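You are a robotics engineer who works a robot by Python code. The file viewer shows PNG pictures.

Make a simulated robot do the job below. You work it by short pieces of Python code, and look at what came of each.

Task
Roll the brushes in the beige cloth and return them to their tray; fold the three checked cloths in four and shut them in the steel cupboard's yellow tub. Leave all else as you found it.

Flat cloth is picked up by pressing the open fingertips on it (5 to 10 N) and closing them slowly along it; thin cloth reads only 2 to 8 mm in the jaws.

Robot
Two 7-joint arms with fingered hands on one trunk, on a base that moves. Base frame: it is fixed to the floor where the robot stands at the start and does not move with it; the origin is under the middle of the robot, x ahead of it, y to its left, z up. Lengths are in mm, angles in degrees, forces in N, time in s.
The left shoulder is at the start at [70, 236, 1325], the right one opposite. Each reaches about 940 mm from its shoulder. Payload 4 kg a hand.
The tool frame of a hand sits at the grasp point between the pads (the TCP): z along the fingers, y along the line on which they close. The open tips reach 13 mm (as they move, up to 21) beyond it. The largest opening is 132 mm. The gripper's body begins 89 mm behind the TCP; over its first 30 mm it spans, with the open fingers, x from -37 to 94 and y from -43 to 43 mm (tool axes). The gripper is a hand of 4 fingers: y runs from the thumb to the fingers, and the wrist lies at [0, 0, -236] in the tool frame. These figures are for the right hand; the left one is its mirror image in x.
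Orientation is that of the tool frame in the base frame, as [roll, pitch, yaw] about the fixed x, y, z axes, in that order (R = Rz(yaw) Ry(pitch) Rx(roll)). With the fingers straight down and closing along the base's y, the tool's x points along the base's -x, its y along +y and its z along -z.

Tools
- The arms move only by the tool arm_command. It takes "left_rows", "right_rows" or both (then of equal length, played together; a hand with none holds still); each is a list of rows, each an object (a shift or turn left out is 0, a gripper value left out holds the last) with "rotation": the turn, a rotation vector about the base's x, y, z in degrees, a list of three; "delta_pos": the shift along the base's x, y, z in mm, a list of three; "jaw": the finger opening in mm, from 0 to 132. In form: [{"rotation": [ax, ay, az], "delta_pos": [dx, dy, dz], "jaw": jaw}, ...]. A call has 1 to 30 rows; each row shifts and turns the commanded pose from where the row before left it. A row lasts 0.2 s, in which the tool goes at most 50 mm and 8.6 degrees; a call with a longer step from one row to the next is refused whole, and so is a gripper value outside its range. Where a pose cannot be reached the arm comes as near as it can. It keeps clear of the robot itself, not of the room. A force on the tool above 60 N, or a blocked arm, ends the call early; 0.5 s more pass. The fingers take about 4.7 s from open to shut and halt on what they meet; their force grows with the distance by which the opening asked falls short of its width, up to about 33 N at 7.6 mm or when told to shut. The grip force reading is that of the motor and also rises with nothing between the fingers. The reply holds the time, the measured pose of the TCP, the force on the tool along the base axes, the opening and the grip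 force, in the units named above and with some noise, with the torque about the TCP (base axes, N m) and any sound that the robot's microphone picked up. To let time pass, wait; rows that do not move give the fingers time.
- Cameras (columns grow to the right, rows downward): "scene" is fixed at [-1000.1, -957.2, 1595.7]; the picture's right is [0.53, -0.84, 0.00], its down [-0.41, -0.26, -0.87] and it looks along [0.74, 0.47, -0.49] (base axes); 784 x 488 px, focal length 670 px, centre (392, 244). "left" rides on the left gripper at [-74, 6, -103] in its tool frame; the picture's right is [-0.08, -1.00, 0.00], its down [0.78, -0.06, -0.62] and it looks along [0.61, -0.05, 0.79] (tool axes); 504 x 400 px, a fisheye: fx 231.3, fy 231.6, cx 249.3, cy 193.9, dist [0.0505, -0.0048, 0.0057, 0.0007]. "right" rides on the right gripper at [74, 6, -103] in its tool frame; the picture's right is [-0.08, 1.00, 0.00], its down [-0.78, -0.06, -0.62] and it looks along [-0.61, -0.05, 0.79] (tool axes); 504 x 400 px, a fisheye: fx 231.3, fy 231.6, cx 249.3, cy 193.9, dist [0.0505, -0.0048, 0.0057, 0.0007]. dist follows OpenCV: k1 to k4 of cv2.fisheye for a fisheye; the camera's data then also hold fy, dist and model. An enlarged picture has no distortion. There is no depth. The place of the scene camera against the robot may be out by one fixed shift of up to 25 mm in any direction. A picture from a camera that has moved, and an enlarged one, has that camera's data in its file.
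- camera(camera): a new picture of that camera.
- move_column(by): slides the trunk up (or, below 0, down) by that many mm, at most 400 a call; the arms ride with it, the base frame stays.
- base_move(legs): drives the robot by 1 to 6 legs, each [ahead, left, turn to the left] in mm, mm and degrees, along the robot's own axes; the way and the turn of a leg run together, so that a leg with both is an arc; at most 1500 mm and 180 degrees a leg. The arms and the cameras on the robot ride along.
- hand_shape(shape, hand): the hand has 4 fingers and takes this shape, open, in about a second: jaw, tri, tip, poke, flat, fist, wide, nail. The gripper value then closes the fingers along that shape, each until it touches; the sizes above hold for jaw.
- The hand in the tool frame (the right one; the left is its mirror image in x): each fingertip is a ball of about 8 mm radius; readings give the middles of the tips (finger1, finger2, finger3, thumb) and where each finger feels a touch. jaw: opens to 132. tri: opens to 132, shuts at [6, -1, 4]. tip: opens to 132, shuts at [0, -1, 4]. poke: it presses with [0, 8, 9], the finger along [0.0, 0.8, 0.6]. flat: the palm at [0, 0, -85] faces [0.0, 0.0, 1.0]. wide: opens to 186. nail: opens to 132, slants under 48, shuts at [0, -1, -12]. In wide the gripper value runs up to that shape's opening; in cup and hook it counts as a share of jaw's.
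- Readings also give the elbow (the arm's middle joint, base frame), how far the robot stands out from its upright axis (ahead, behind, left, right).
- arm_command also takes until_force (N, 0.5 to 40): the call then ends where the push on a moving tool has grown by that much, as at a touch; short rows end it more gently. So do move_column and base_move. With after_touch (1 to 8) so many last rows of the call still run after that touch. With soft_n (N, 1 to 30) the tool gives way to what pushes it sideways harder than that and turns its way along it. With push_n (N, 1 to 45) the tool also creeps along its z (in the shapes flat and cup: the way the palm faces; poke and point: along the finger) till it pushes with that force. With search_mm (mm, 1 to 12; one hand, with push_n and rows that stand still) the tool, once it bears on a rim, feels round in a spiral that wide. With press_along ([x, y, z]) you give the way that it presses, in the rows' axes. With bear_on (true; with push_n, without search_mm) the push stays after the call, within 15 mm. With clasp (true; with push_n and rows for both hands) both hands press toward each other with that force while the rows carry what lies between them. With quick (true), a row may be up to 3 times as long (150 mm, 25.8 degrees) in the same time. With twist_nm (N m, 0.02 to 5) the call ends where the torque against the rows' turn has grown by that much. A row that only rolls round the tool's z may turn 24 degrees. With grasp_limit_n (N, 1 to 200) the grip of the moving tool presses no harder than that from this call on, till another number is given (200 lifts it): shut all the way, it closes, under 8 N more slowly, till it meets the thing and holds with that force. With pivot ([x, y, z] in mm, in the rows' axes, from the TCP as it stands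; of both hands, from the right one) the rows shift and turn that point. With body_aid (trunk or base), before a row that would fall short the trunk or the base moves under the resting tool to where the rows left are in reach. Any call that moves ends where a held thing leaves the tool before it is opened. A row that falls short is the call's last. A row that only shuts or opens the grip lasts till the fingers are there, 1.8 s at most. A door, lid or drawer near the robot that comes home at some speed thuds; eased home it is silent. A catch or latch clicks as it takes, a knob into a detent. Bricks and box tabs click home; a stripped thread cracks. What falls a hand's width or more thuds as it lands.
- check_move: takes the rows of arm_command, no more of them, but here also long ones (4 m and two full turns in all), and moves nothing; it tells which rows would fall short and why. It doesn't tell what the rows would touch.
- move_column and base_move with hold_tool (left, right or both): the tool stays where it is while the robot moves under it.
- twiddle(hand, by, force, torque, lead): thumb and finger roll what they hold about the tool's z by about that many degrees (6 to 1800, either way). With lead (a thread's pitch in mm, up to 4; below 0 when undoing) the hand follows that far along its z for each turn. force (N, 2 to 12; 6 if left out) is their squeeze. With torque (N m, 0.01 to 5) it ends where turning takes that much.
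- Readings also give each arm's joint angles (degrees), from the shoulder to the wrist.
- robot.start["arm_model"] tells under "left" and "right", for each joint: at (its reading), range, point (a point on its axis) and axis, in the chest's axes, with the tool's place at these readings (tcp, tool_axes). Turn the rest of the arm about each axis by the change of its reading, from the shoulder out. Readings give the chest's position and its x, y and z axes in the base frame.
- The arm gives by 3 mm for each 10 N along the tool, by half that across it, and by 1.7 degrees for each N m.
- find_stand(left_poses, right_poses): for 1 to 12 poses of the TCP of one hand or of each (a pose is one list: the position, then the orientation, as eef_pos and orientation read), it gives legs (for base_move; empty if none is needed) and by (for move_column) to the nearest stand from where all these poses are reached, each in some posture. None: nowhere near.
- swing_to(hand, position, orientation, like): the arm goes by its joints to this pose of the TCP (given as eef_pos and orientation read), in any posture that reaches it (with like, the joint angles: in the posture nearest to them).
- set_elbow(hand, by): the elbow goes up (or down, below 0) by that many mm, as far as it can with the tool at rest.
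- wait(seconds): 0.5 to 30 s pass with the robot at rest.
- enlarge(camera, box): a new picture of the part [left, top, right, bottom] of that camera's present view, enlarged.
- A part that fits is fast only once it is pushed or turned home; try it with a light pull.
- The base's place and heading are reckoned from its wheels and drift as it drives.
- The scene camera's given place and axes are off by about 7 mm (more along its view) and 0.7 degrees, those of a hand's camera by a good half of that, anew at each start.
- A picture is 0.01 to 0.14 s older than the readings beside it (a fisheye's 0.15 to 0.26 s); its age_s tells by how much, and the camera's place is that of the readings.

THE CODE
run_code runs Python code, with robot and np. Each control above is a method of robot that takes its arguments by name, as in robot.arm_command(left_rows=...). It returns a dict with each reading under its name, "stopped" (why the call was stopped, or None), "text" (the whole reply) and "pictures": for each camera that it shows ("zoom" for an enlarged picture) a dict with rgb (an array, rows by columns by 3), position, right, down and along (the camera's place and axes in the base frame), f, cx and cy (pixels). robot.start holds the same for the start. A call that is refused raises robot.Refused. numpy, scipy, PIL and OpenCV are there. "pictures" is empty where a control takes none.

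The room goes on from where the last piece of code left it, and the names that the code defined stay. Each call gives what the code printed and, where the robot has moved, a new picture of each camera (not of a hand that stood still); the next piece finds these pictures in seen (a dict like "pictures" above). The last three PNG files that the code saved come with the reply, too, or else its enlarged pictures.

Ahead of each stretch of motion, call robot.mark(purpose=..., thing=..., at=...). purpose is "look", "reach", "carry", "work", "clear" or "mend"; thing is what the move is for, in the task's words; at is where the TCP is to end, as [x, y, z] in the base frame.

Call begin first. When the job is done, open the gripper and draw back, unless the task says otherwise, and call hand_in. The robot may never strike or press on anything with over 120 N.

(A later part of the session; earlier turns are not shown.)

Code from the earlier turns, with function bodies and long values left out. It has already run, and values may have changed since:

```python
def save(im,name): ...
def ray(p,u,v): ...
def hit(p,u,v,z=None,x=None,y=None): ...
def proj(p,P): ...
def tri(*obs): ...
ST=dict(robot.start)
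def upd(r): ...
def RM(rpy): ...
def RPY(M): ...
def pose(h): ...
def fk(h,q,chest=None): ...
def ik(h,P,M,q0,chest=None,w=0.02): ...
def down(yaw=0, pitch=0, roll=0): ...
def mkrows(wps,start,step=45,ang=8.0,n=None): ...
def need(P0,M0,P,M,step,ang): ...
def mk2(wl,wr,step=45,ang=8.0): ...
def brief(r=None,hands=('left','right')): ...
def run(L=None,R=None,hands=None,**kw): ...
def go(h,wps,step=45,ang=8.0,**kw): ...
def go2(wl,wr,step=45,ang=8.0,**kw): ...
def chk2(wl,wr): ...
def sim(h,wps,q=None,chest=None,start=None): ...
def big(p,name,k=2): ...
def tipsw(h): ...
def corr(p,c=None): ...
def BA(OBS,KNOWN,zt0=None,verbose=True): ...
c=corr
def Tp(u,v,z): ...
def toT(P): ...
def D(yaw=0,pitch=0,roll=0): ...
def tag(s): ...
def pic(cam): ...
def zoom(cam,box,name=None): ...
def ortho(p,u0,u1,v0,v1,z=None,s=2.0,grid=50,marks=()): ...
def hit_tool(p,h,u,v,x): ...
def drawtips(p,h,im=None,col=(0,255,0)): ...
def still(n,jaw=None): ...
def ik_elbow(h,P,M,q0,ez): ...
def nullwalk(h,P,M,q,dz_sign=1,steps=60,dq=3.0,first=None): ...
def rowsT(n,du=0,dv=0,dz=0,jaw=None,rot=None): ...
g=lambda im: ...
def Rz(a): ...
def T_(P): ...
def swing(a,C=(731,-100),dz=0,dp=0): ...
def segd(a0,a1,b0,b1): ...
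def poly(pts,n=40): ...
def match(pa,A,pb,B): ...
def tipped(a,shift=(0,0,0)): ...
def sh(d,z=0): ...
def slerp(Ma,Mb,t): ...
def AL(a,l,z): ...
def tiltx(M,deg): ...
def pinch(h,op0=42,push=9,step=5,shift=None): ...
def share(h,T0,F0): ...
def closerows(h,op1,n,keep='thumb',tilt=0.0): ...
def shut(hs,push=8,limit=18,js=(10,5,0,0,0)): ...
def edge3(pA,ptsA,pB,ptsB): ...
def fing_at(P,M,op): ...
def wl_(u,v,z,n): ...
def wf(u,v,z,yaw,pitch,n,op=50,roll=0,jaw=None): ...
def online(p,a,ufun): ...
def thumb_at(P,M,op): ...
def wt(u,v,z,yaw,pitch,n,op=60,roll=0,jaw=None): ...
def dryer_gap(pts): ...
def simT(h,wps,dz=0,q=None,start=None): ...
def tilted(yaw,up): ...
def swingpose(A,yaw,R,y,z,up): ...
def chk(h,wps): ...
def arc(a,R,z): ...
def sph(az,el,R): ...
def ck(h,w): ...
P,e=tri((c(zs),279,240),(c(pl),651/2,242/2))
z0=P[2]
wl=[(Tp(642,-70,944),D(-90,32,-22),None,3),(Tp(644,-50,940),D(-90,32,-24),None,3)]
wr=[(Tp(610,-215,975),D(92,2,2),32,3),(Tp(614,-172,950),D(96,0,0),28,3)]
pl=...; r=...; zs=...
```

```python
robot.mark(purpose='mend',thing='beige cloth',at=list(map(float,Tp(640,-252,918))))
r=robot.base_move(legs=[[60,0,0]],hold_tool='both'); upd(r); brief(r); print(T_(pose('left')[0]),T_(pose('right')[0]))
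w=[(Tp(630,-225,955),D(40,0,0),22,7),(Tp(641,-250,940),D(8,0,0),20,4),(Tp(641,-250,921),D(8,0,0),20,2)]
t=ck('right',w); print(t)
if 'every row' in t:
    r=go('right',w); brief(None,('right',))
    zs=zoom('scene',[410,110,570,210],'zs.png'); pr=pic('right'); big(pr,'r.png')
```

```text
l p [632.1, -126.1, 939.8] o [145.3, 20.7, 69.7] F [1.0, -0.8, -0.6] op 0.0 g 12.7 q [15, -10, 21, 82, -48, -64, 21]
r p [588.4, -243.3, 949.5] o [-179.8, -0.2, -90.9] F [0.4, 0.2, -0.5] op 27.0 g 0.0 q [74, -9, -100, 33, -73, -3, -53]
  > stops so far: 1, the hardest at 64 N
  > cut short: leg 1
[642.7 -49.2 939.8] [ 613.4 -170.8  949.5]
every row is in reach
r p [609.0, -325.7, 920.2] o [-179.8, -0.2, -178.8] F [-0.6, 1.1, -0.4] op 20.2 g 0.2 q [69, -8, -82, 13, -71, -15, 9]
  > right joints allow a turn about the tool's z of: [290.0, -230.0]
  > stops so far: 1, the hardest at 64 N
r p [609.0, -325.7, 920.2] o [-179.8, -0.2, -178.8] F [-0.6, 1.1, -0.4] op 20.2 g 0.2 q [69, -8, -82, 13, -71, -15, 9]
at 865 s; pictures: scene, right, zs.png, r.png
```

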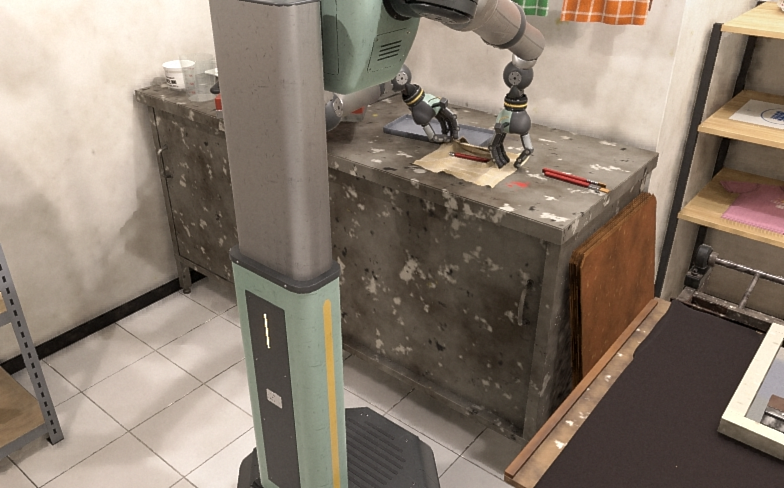

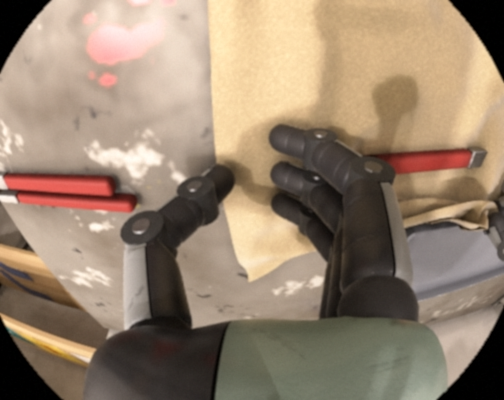

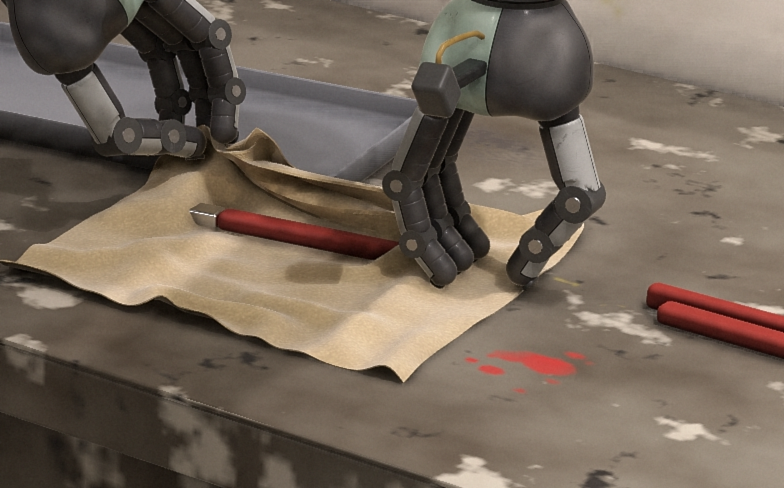

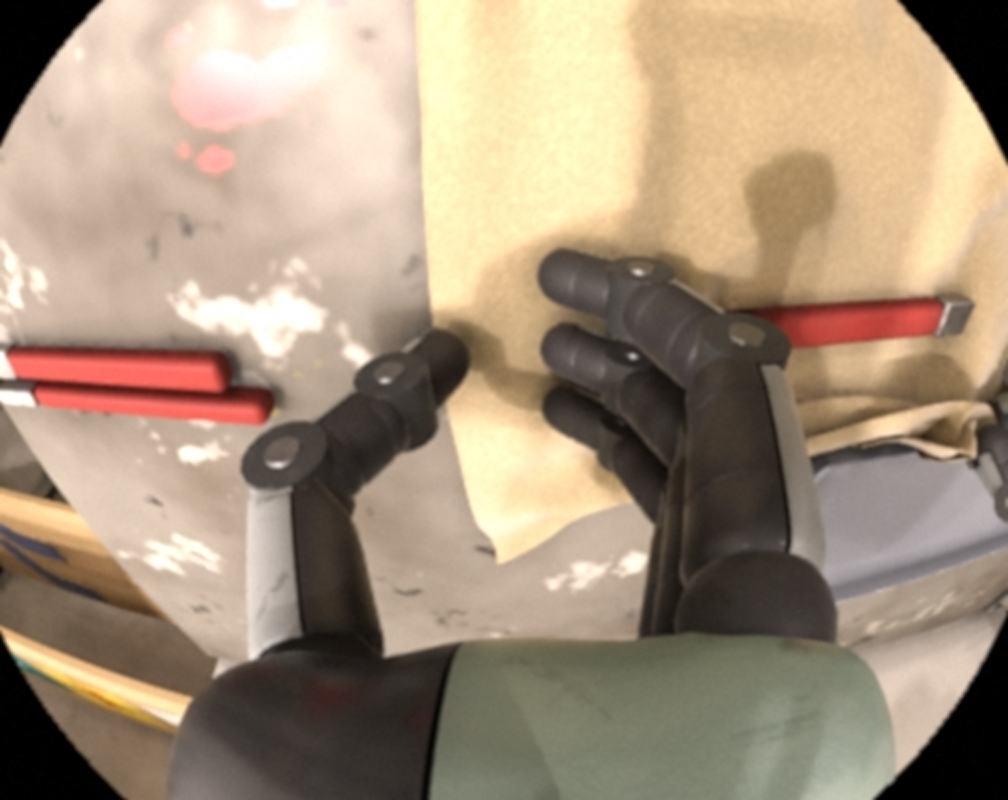

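```python
print(ST['robot x, y, heading'],T_(np.array(ST['chest position'])) if 'chest position' in ST else [k for k in ST if 'chest' in k])
PL,ML=pose('left'); PR,MR=pose('right')
wl=[(PL,ML,None,2),(PL+Tp(-22,-55,0),ML,None,8)]
wr=[(PR+Tp(0,0,-3.2),MR,None,2),(PR+Tp(-32,-55,-3.2),MR,None,8)]
r=chk2(wl,wr)
if 'every row' in r['text']:
    r=go2(wl,wr); brief(r); print(T_(pose('left')[0]),T_(pose('right')[0]))
    zs=zoom('scene',[410,110,570,210],'zs.png'); pl=pic('left'); save(ortho(pl,440,740,-300,-20,z=908,s=2.5),'o.png')
```

```text
[-21.5, -177.6, -6.7] [   5.9 -182.1 1447.4]
every row is in reach
left fingertips at the last pose, as now bent (base frame): [[601.0, -201.0, 949.0], [617.0, -183.0, 942.0], [613.0, -160.0, 931.0], [601.0, -179.0, 937.0]]
right fingertips at the last pose, as now bent (base frame): [[545.0, -360.0, 913.0], [568.0, -360.0, 913.0], [591.0, -359.0, 913.0], [568.0, -397.0, 915.0]]
l p [603.1, -178.7, 940.4] o [145.4, 20.5, 69.8] F [1.0, -0.7, -0.8] op 0.0 g 12.5 q [10, -9, 8, 87, -42, -61, 27]
r p [568.1, -377.2, 917.5] o [179.9, 0.3, -178.8] F [-0.6, 1.0, -0.3] op 20.2 g 0.1 q [65, 14, -82, 50, -75, -19, 24]
  > left joints allow a turn about the tool's z of: [310.0, 0.0]
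  > right joints allow a turn about the tool's z of: [330.0, -230.0]
  > stops so far: 1, the hardest at 64 N
l p [603.1, -178.7, 940.4] o [145.4, 20.5, 69.8] F [1.0, -0.7, -0.8] op 0.0 g 12.5 q [10, -9, 8, 87, -42, -61, 27]
r p [568.1, -377.2, 917.5] o [179.9, 0.3, -178.8] F [-0.6, 1.0, -0.3] op 20.2 g 0.1 q [65, 14, -82, 50, -75, -19, 24]
  > left joints allow a turn about the tool's z of: [310.0, 0.0]
  > right joints allow a turn about the tool's z of: [330.0, -230.0]
  > stops so far: 1, the hardest at 64 N
[ 620.2 -105.   940.4] [ 609.3 -306.2  917.5]
at 867 s; pictures: scene, right, left, zs.png, o.png
```

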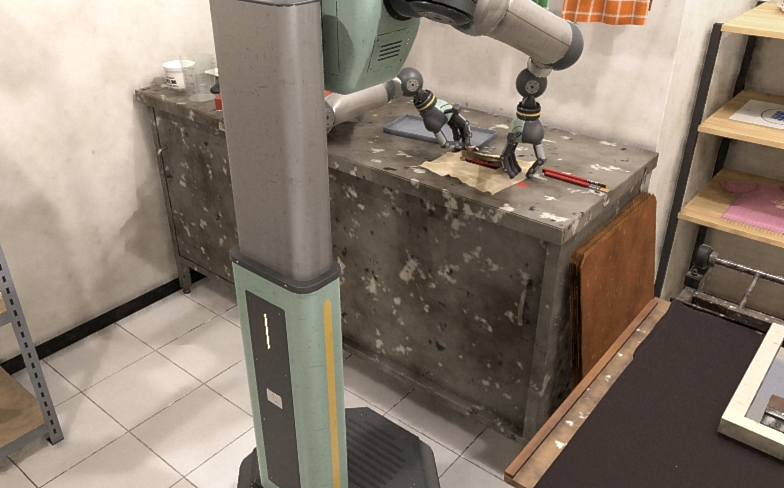

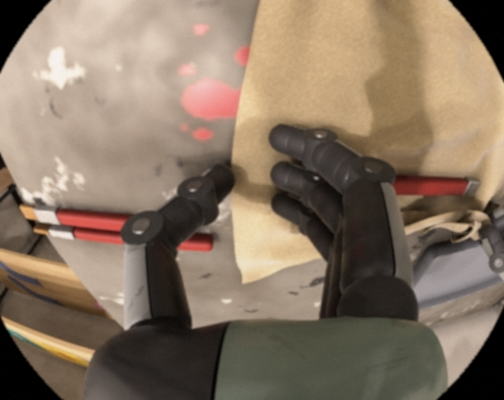

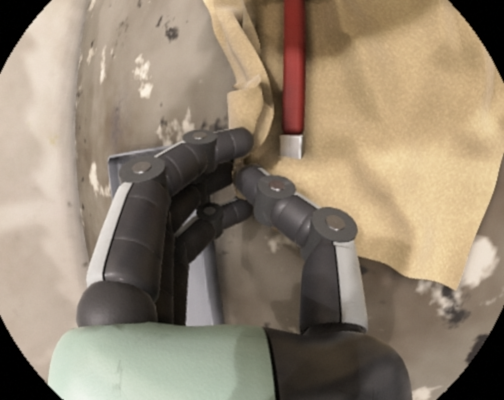

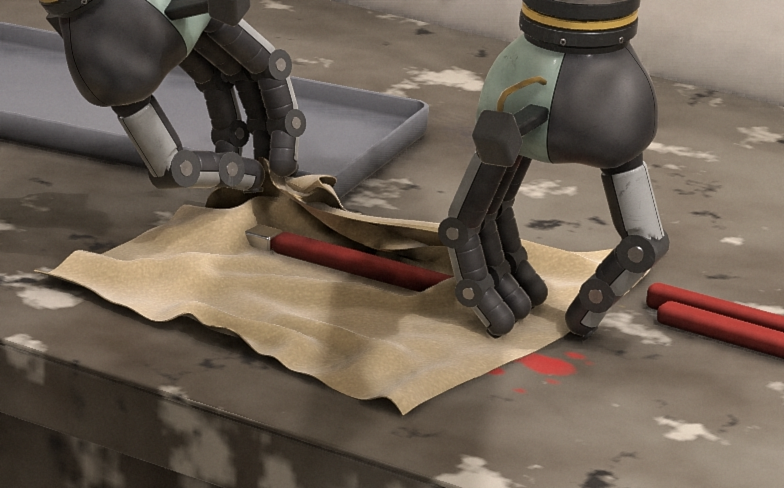

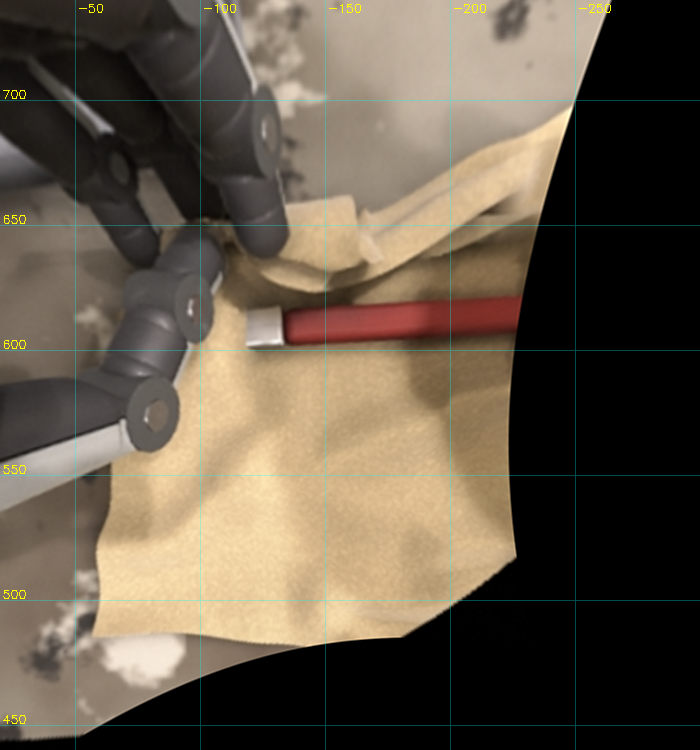

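```python
r=run(R=still(3),push_n=14,bear_on=True); brief(None,('right',))
robot.mark(purpose='mend',thing='brush',at=list(map(float,Tp(612,-158,917))))
w=[(Tp(652,-72,938),D(-90,28,-18),None,4),(Tp(654,-70,938),D(-90,28,-18),20,4),(Tp(640,-68,975),D(-90,20,-12),26,3),(Tp(612,-150,965),D(-87,3,1),26,7)]
t=ck('left',w+[(Tp(612,-158,917),D(-87,0,0),24,6),(Tp(610,-125,922),D(-87,0,0),24,4)]); print(t)
t=ck('left',w); print(t)
if 'every row' in t:
    r=go('left',w); brief(r)
    zs=zoom('scene',[410,110,570,210],'zs.png'); pl=pic('left'); big(pl,'l.png'); save(ortho(pl,540,760,-270,-30,z=909,s=3),'o.png')
```

```text
r p [568.8, -376.1, 916.7] o [179.9, 0.3, -178.8] F [-1.8, 0.5, 15.2] op 21.0 g 0.0 q [65, 13, -82, 49, -75, -19, 24]
  > right joints allow a turn about the tool's z of: [320.0, -230.0]
  > stops so far: 1, the hardest at 64 N
r p [568.8, -376.1, 916.7] o [179.9, 0.3, -178.8] F [-1.8, 0.5, 15.2] op 21.0 g 0.0 q [65, 13, -82, 49, -75, -19, 24]
every row is in reach
every row is in reach
l p [590.3, -223.0, 965.2] o [176.8, -0.9, 86.3] F [0.9, -0.9, -0.5] op 25.2 g 0.1 q [31, -10, -15, 68, -23, -98, 44]
  > left joints allow a turn about the tool's z of: [280.0, -190.0]
  > stops so far: 1, the hardest at 64 N
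l p [590.3, -223.0, 965.2] o [176.8, -0.9, 86.3] F [0.9, -0.9, -0.5] op 25.2 g 0.1 q [31, -10, -15, 68, -23, -98, 44]
r p [569.7, -374.9, 917.1] o [179.5, 0.4, -178.8] F [0.6, 1.3, 13.9] op 19.8 g 0.1 q [65, 13, -82, 50, -74, -19, 24]
  > left joints allow a turn about the tool's z of: [280.0, -190.0]
  > stops so far: 1, the hardest at 64 N
at 873 s; pictures: scene, left, zs.png, l.png, o.png
```

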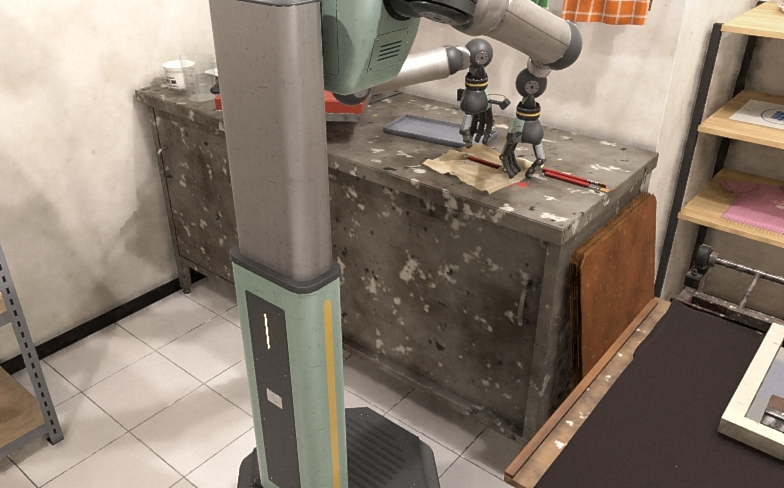

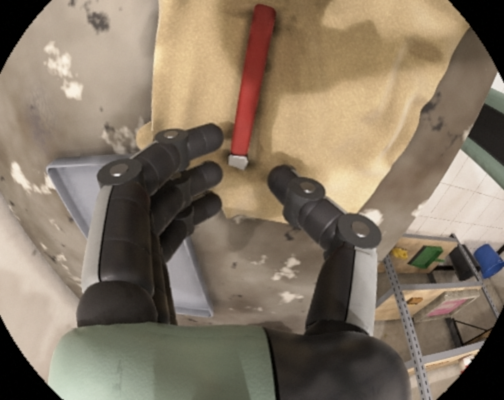

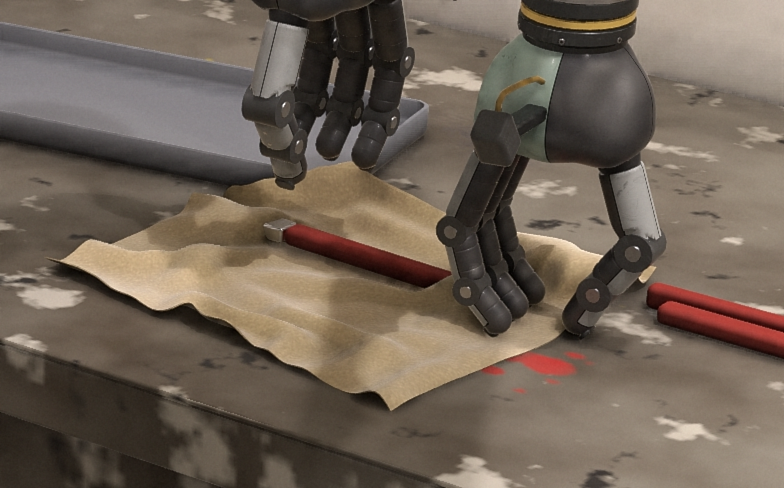

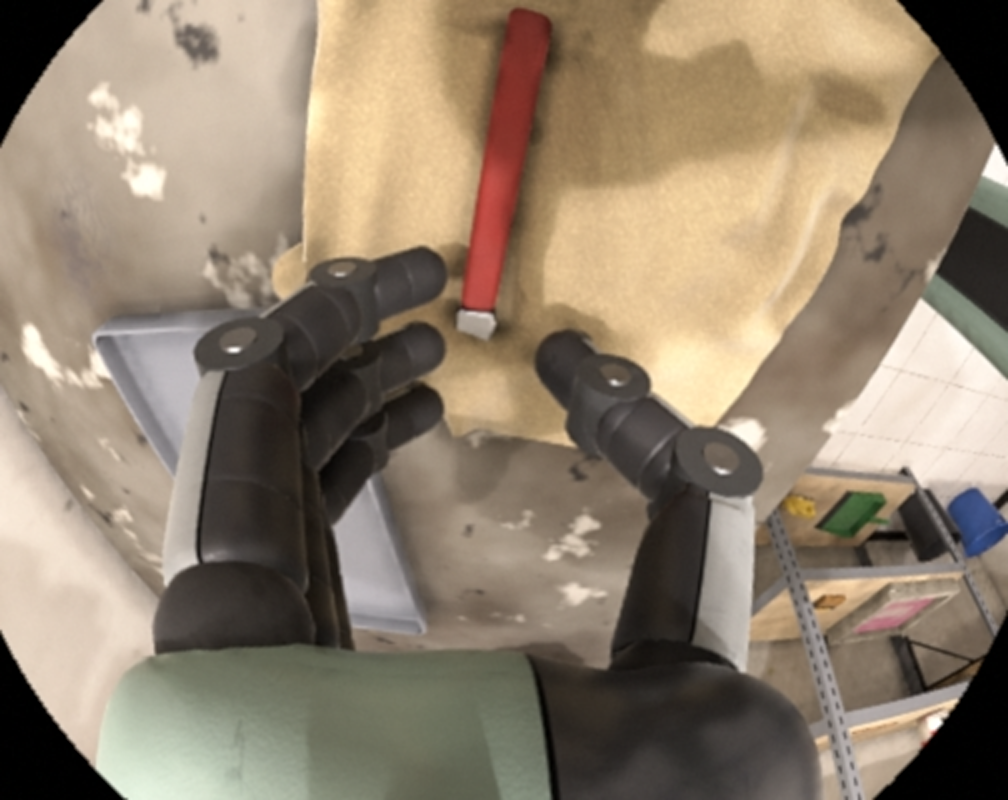

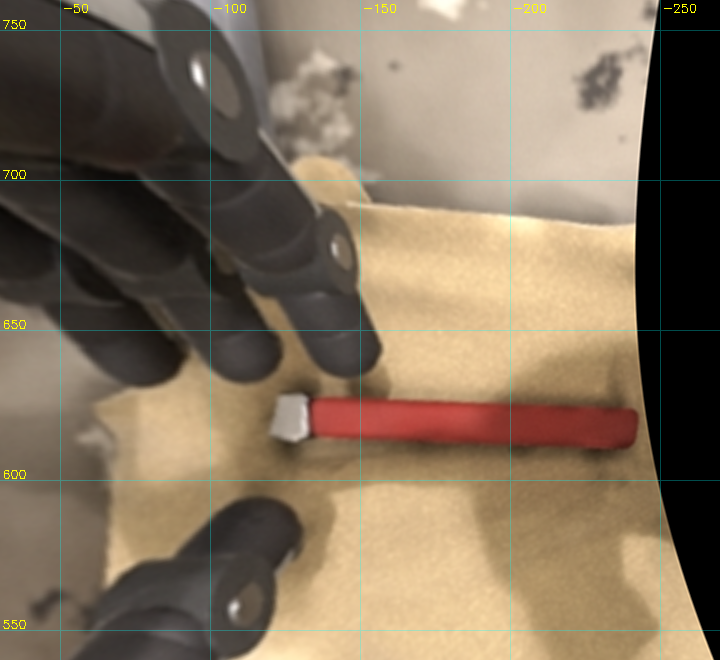

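```python
zl=zoom('left',[225,0,305,70],'zl.png'); zl2=zoom('left',[205,125,285,205],'zl2.png'); pr=pic('right')
zs2=zoom('scene',[535,160,615,210],'zs2.png')
big(pr,'r.png')
```

```text
at 873 s; pictures: zl2.png, zs2.png, r.png
```

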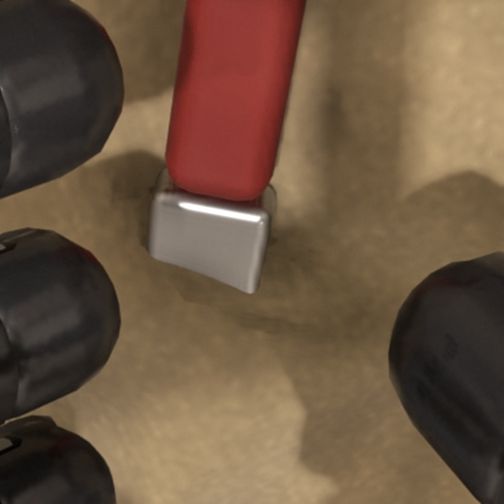

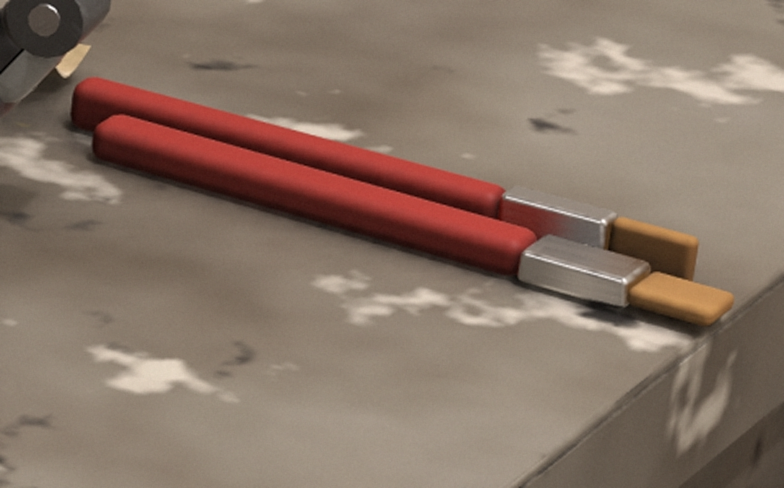

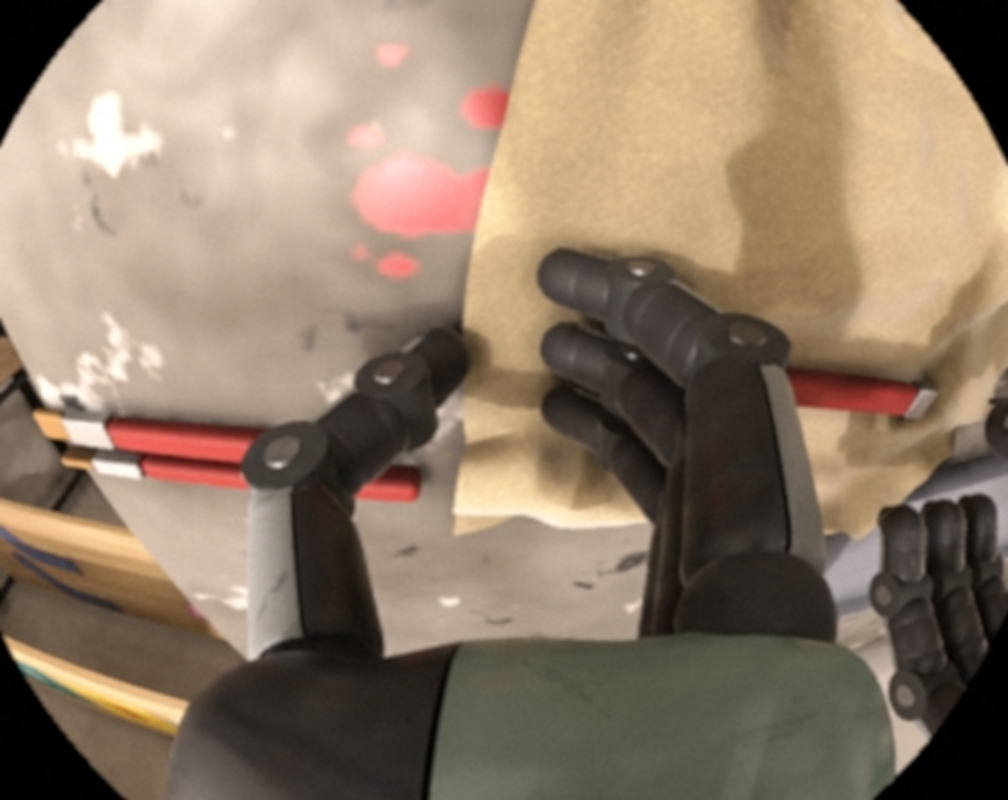

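View zl.png

```text
The path zl.png is not an absolute path, it should start with `/`. Maybe you meant /zl.png?
```

```python
a=T_(hit(c(zs2),105,120,z=911)); b=T_(hit(c(zs2),528,236,z=911)); d=T_(hit(c(zs2),640,268,z=911)); e=T_(hit(c(zs2),722,298,z=909)); print(a,b,d,e)
save(zl['rgb'],'zl.png')
print(T_(tri((c(zl2),215,200),(c(zs),289,229))[0]))
```

```text
[ 660.3 -349.1  911. ] [ 661.7 -470.3  911. ] [ 661.3 -501.2  911. ] [ 661.5 -523.6  909. ]
[ 620.3 -134.3  911.7]
at 873 s; pictures: zl.png
```

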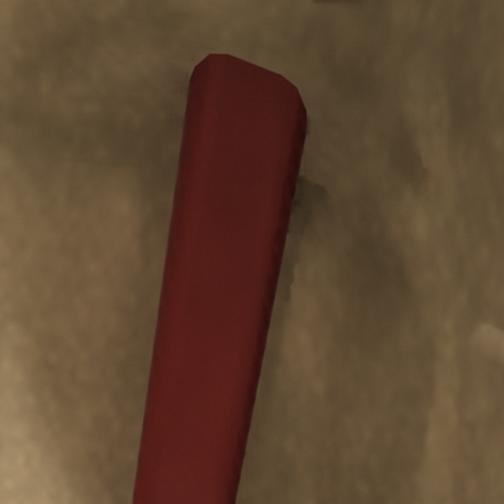

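```python
w=[(Tp(620,-158,935),D(-92,0,0),25,3),(Tp(620,-158,917.5),D(-92,0,0),25,3)]
r=go('left',w); brief(None,('left',))
r=run(L=[dict(delta_pos=[0,0,0],rotation=[0,0,0],jaw=j) for j in (18,12,5,0,0)],grasp_limit_n=25); brief(r,('left',)); print(T_(pose('left')[0]))
if 9<ST['left_opening']<17:
    P,M=pose('left')
    r=go('left',[(P+Tp(1,30,3),M,None,8)],until_force=10); brief(r)
    zs=zoom('scene',[410,110,570,210],'zs.png')
```

```text
l p [597.0, -231.5, 917.4] o [-179.7, 0.1, 81.0] F [1.3, -1.1, -0.2] op 25.2 g 0.1 q [36, -11, -15, 53, -23, -90, 39]
  > left joints allow a turn about the tool's z of: [330.0, -90.0]
  > stops so far: 1, the hardest at 64 N
l p [597.0, -231.5, 917.4] o [-179.7, 0.1, 81.0] F [1.3, -1.1, -0.2] op 25.2 g 0.1 q [36, -11, -15, 53, -23, -90, 39]
l p [596.5, -231.2, 916.9] o [-179.7, 0.1, 81.0] F [1.2, -1.1, -0.5] op 14.2 g 24.8 q [36, -11, -15, 53, -23, -90, 39]
  > left joints allow a turn about the tool's z of: [330.0, -90.0]
  > stops so far: 1, the hardest at 64 N
l p [596.5, -231.2, 916.9] o [-179.7, 0.1, 81.0] F [1.2, -1.1, -0.5] op 14.2 g 24.8 q [36, -11, -15, 53, -23, -90, 39]
  > left joints allow a turn about the tool's z of: [330.0, -90.0]
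  > stops so far: 1, the hardest at 64 N
[ 620.  -157.9  916.9]
l p [601.4, -200.5, 919.9] o [-179.7, 0.1, 81.1] F [-0.1, -0.1, -0.1] op 14.2 g 25.2 q [34, -9, -12, 56, -25, -92, 37]
  > left joints allow a turn about the tool's z of: [330.0, -140.0]
  > stops so far: 1, the hardest at 64 N
l p [601.4, -200.5, 919.9] o [-179.7, 0.1, 81.1] F [-0.1, -0.1, -0.1] op 14.2 g 25.2 q [34, -9, -12, 56, -25, -92, 37]
r p [569.6, -373.9, 917.3] o [179.4, 0.3, -178.8] F [0.4, 2.5, 14.5] op 20.2 g 0.0 q [65, 13, -82, 50, -74, -19, 24]
  > left joints allow a turn about the tool's z of: [330.0, -140.0]
  > stops so far: 1, the hardest at 64 N
at 879 s; pictures: scene, left, zs.png
```

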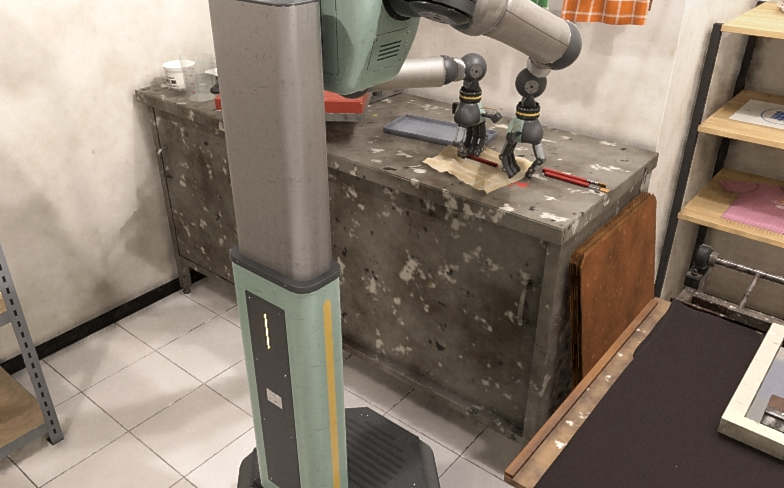

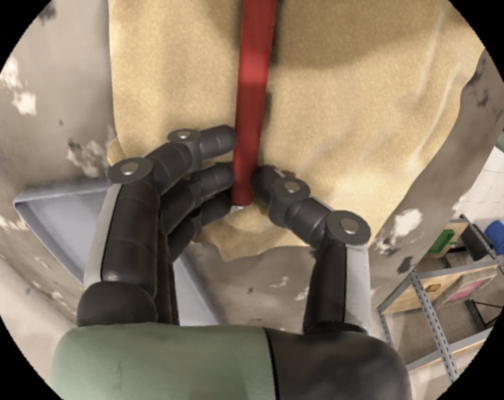

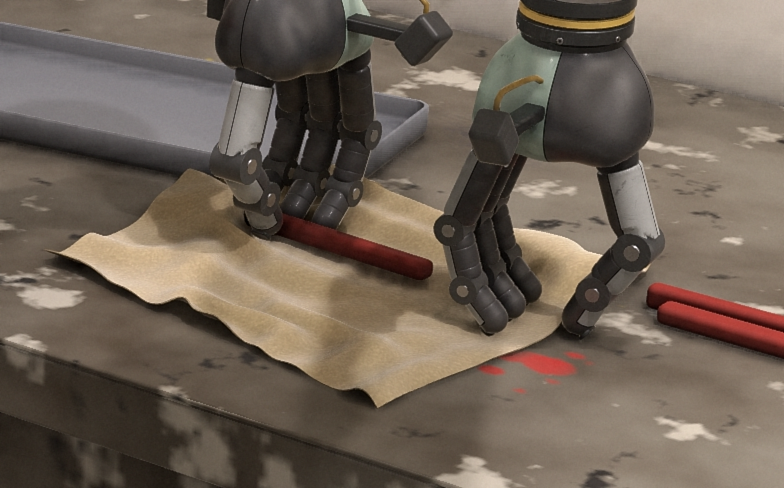

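```python
robot.mark(purpose='mend',thing='brush',at=list(map(float,Tp(617,-208,917))))
PL,ML=pose('left'); PR,MR=pose('right')
wl=[(PL+Tp(0,-3,-2.5),ML,None,1),(PL+Tp(0,-3,-2.5),ML,24,3),(PL+Tp(-2,3,22),ML,24,2),(Tp(574,-95,942),D(-32,0,0),20,8),(Tp(572,-94,921),D(-30,0,0),20,3)]
wr=[(PR+Tp(0,0,1),MR,None,1),(PR+Tp(0,0,9),MR,None,3),(PR+Tp(0,0,30),MR,24,2),(Tp(612,-250,955),D(68,0,0),26,8),(Tp(617,-216,950),D(88,0,0),26,3)]
r=chk2(wl,wr)
if 'every row' in r['text']:
    r=go2(wl,wr); brief(r); print(T_(pose('left')[0]),T_(pose('right')[0]))
    zs=zoom('scene',[410,110,570,210],'zs.png'); pr=pic('right'); pl=pic('left'); big(pl,'l.png'); save(ortho(pr,520,700,-280,-40,z=911,s=3.5),'o.png')
```

```text
every row is in reach
left fingertips at the last pose, as now bent (base frame): [[583.0, -165.0, 917.0], [565.0, -151.0, 918.0], [547.0, -137.0, 918.0], [549.0, -172.0, 920.0]]
right fingertips at the last pose, as now bent (base frame): [[563.0, -312.0, 937.0], [567.0, -290.0, 937.0], [571.0, -267.0, 938.0], [605.0, -295.0, 940.0]]
l p [557.0, -162.5, 920.6] o [179.9, 0.0, 142.9] F [-0.7, 0.6, 0.4] op 20.0 g 0.1 q [21, -6, -16, 76, 3, -98, 74]
r p [584.9, -292.2, 943.3] o [-179.4, -0.2, -98.9] F [-0.1, 0.1, -0.3] op 25.0 g 0.1 q [74, 1, -100, 44, -72, -5, -44]
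  > left joints allow a turn about the tool's z of: [320.0, -160.0]
  > right joints allow a turn about the tool's z of: [360.0, -160.0]
  > stops so far: 1, the hardest at 64 N
l p [557.0, -162.5, 920.6] o [179.9, 0.0, 142.9] F [-0.7, 0.6, 0.4] op 20.0 g 0.1 q [21, -6, -16, 76, 3, -98, 74]
r p [584.9, -292.2, 943.3] o [-179.4, -0.2, -98.9] F [-0.1, 0.1, -0.3] op 25.0 g 0.1 q [74, 1, -100, 44, -72, -5, -44]
  > left joints allow a turn about the tool's z of: [320.0, -160.0]
  > right joints allow a turn about the tool's z of: [360.0, -160.0]
  > stops so far: 1, the hardest at 64 N
[572.5 -94.4 920.6] [ 615.8 -219.8  943.3]
at 884 s; pictures: scene, right, left, zs.png, l.png, o.png
```

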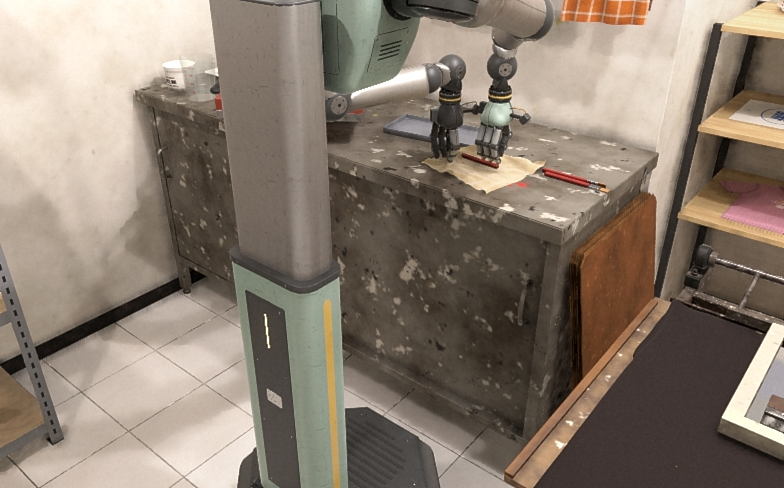

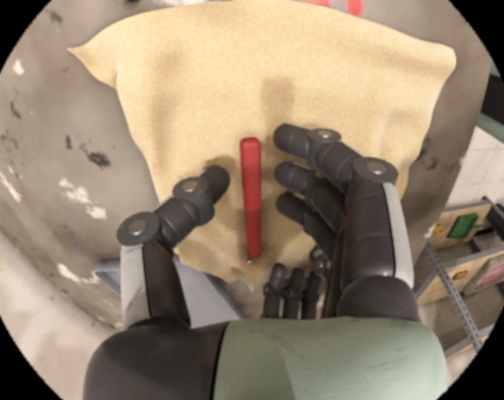

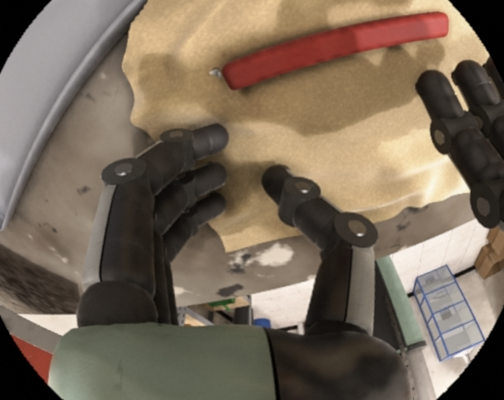

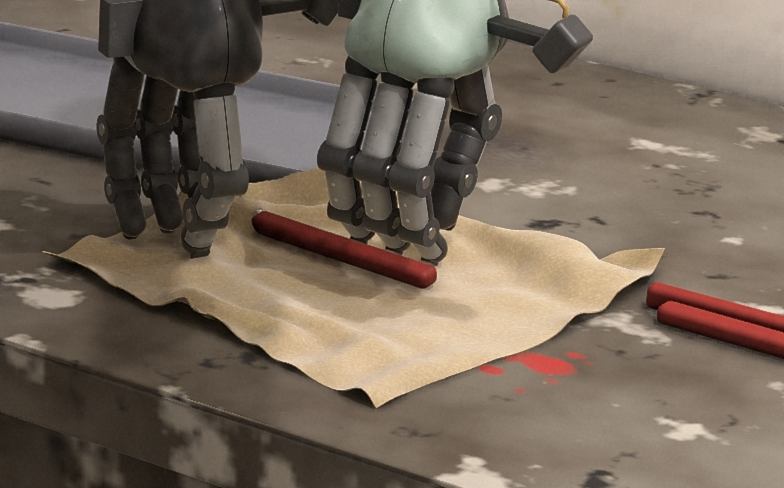

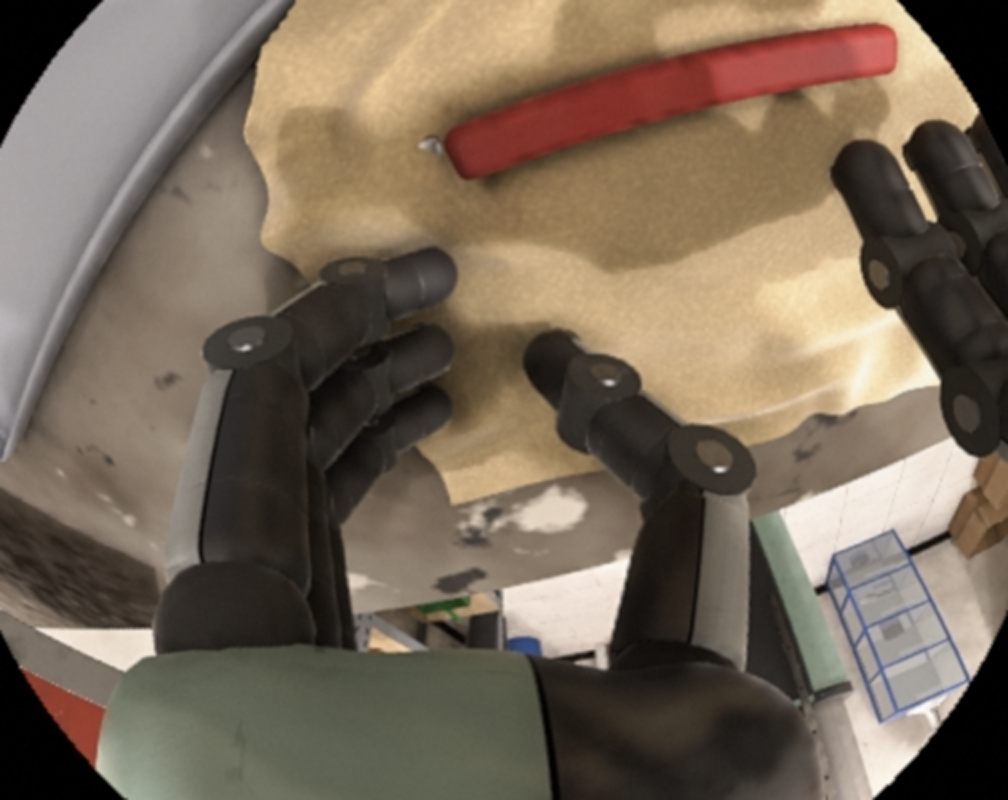

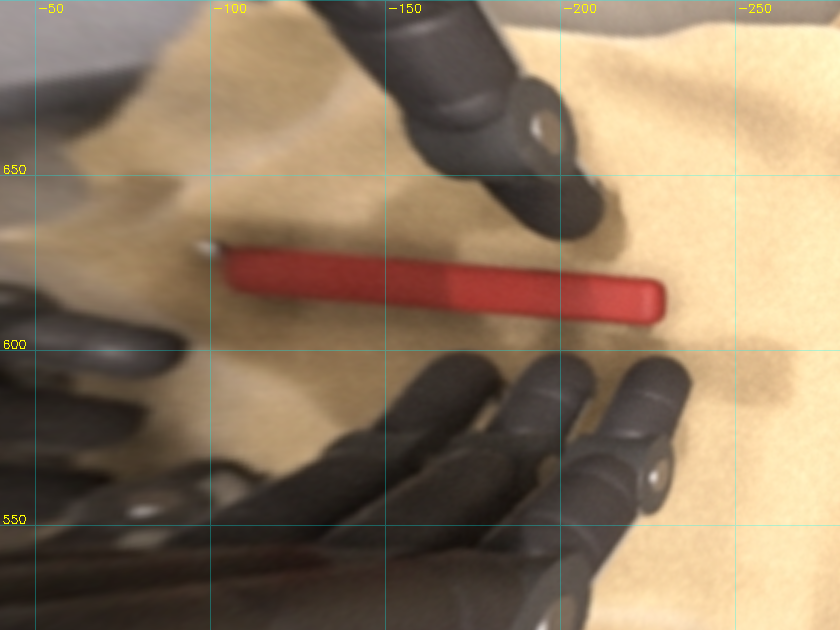

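```python
r=run(L=still(4),push_n=16,bear_on=True); brief(None,('left',))
w=[(Tp(615,-211,930),D(86,0,0),25,2),(Tp(615,-211,917.3),D(86,0,0),25,3)]
print(ck('right',w))
r=go('right',w); brief(r,('right',)); print(T_(pose('right')[0]))
if abs(pose('right')[0][2]-917.3)<1.5:
    r=run(R=[dict(delta_pos=[0,0,0],rotation=[0,0,0],jaw=j) for j in (18,12,5,0,0)],grasp_limit_n=28); brief(None,('right',))
    if 9<ST['right_opening']<17:
        P,M=pose('right')
        r=go('right',[(P+Tp(-5,-72,3),M,None,16)],until_force=12); brief(r); print(T_(pose('right')[0]))
zs=zoom('scene',[410,110,570,210],'zs.png'); pl=pic('left'); big(pl,'l.png')
```

```text
l p [557.8, -163.0, 915.3] o [179.9, 0.2, 142.9] F [-3.0, 1.8, 16.3] op 21.0 g 0.0 q [22, -6, -16, 75, 3, -97, 74]
  > left joints allow a turn about the tool's z of: [320.0, -150.0]
  > stops so far: 1, the hardest at 64 N
l p [557.8, -163.0, 915.3] o [179.9, 0.2, 142.9] F [-3.0, 1.8, 16.3] op 21.0 g 0.0 q [22, -6, -16, 75, 3, -97, 74]
every row is in reach
r p [585.7, -283.1, 917.6] o [-179.8, 0.0, -101.1] F [-0.5, 0.5, 2.2] op 25.0 g 0.1 q [72, -4, -102, 34, -69, -2, -46]
  > right joints allow a turn about the tool's z of: [340.0, -160.0]
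  > stops so far: 1, the hardest at 64 N
r p [585.7, -283.1, 917.6] o [-179.8, 0.0, -101.1] F [-0.5, 0.5, 2.2] op 25.0 g 0.1 q [72, -4, -102, 34, -69, -2, -46]
  > right joints allow a turn about the tool's z of: [340.0, -160.0]
  > stops so far: 1, the hardest at 64 N
[ 615.5 -210.7  917.6]
r p [586.1, -283.2, 917.2] o [-179.8, 0.0, -101.1] F [-0.2, 0.4, 0.2] op 15.5 g 28.0 q [72, -4, -102, 34, -69, -2, -46]
  > right joints allow a turn about the tool's z of: [340.0, -160.0]
  > stops so far: 1, the hardest at 64 N
r p [586.1, -283.2, 917.2] o [-179.8, 0.0, -101.1] F [-0.2, 0.4, 0.2] op 15.5 g 28.0 q [72, -4, -102, 34, -69, -2, -46]
r p [571.3, -353.9, 920.9] o [-179.8, 0.1, -101.1] F [0.2, 1.1, -0.1] op 14.5 g 27.4 q [72, 10, -99, 51, -69, -6, -44]
  > right joints allow a turn about the tool's z of: [360.0, -160.0]
  > stops so far: 1, the hardest at 64 N
l p [558.5, -163.6, 915.6] o [-179.9, 0.3, 142.8] F [-1.2, 1.7, 15.6] op 20.2 g 0.0 q [22, -6, -16, 75, 3, -97, 74]
r p [571.3, -353.9, 920.9] o [-179.8, 0.1, -101.1] F [0.2, 1.1, -0.1] op 14.5 g 27.4 q [72, 10, -99, 51, -69, -6, -44]
  > right joints allow a turn about the tool's z of: [360.0, -160.0]
  > stops so far: 1, the hardest at 64 N
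[ 609.7 -282.7  920.9]
at 892 s; pictures: scene, right, left, zs.png, l.png
```

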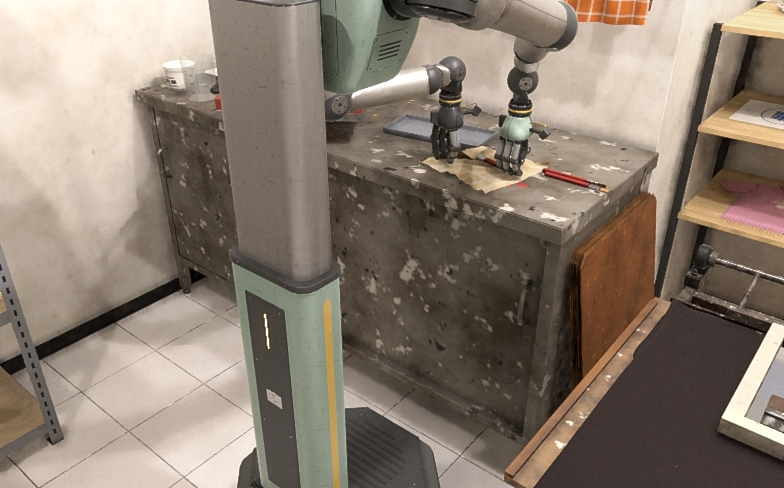

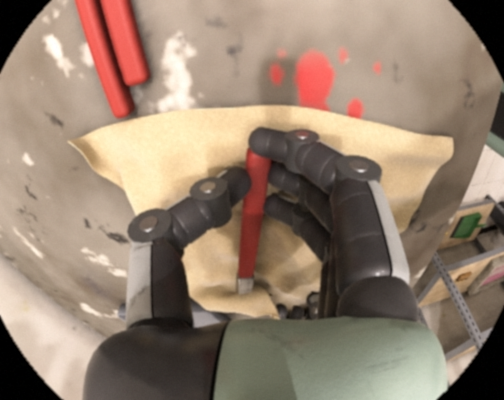

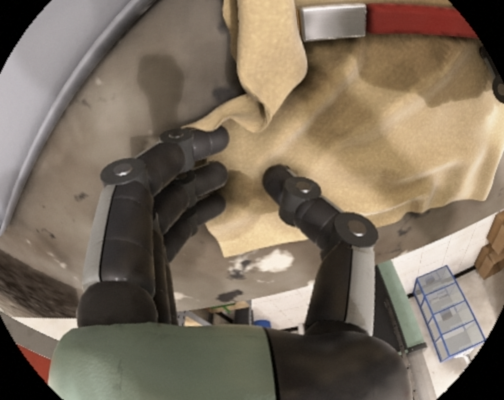

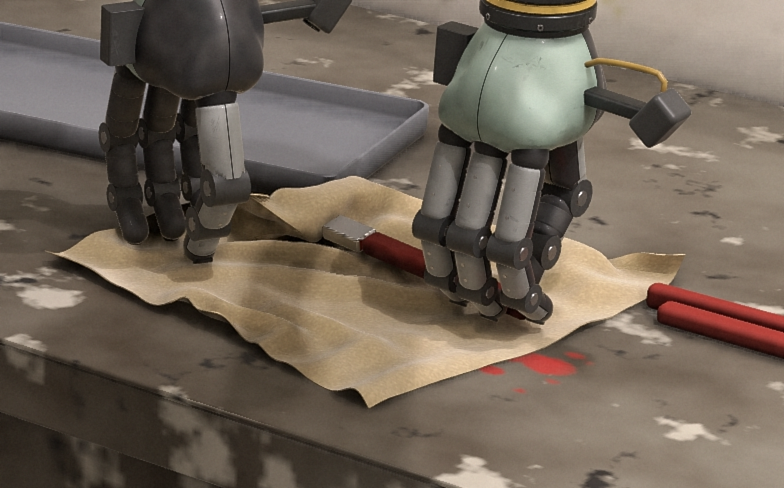

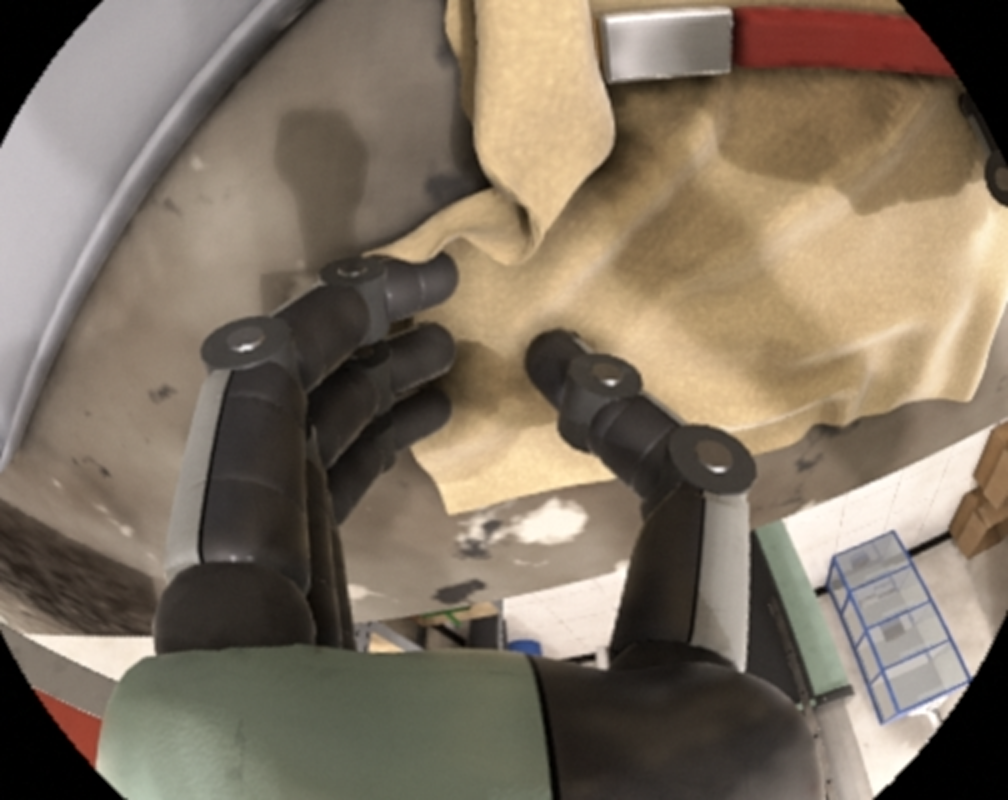

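```python
P,M=pose('right')
r=go('right',[(P+Tp(-5,-60,3),M,None,12)],until_force=12); brief(r); print(T_(pose('right')[0]))
zs=zoom('scene',[410,110,570,210],'zs.png'); pl=pic('left'); big(pl,'l.png')
```

```text
r p [559.2, -413.2, 922.6] o [-179.8, 0.1, -101.1] F [0.1, -0.1, -0.2] op 14.5 g 27.7 q [73, 19, -99, 58, -69, -7, -46]
  > right joints allow a turn about the tool's z of: [240.0, -150.0]
  > stops so far: 1, the hardest at 64 N
l p [558.6, -163.6, 915.6] o [179.9, 0.3, 142.9] F [-1.3, 1.7, 15.7] op 20.5 g 0.0 q [22, -6, -16, 75, 3, -97, 74]
r p [559.2, -413.2, 922.6] o [-179.8, 0.1, -101.1] F [0.1, -0.1, -0.2] op 14.5 g 27.7 q [73, 19, -99, 58, -69, -7, -46]
  > right joints allow a turn about the tool's z of: [240.0, -150.0]
  > stops so far: 1, the hardest at 64 N
[ 604.8 -343.   922.6]
at 895 s; pictures: scene, right, zs.png, l.png
```

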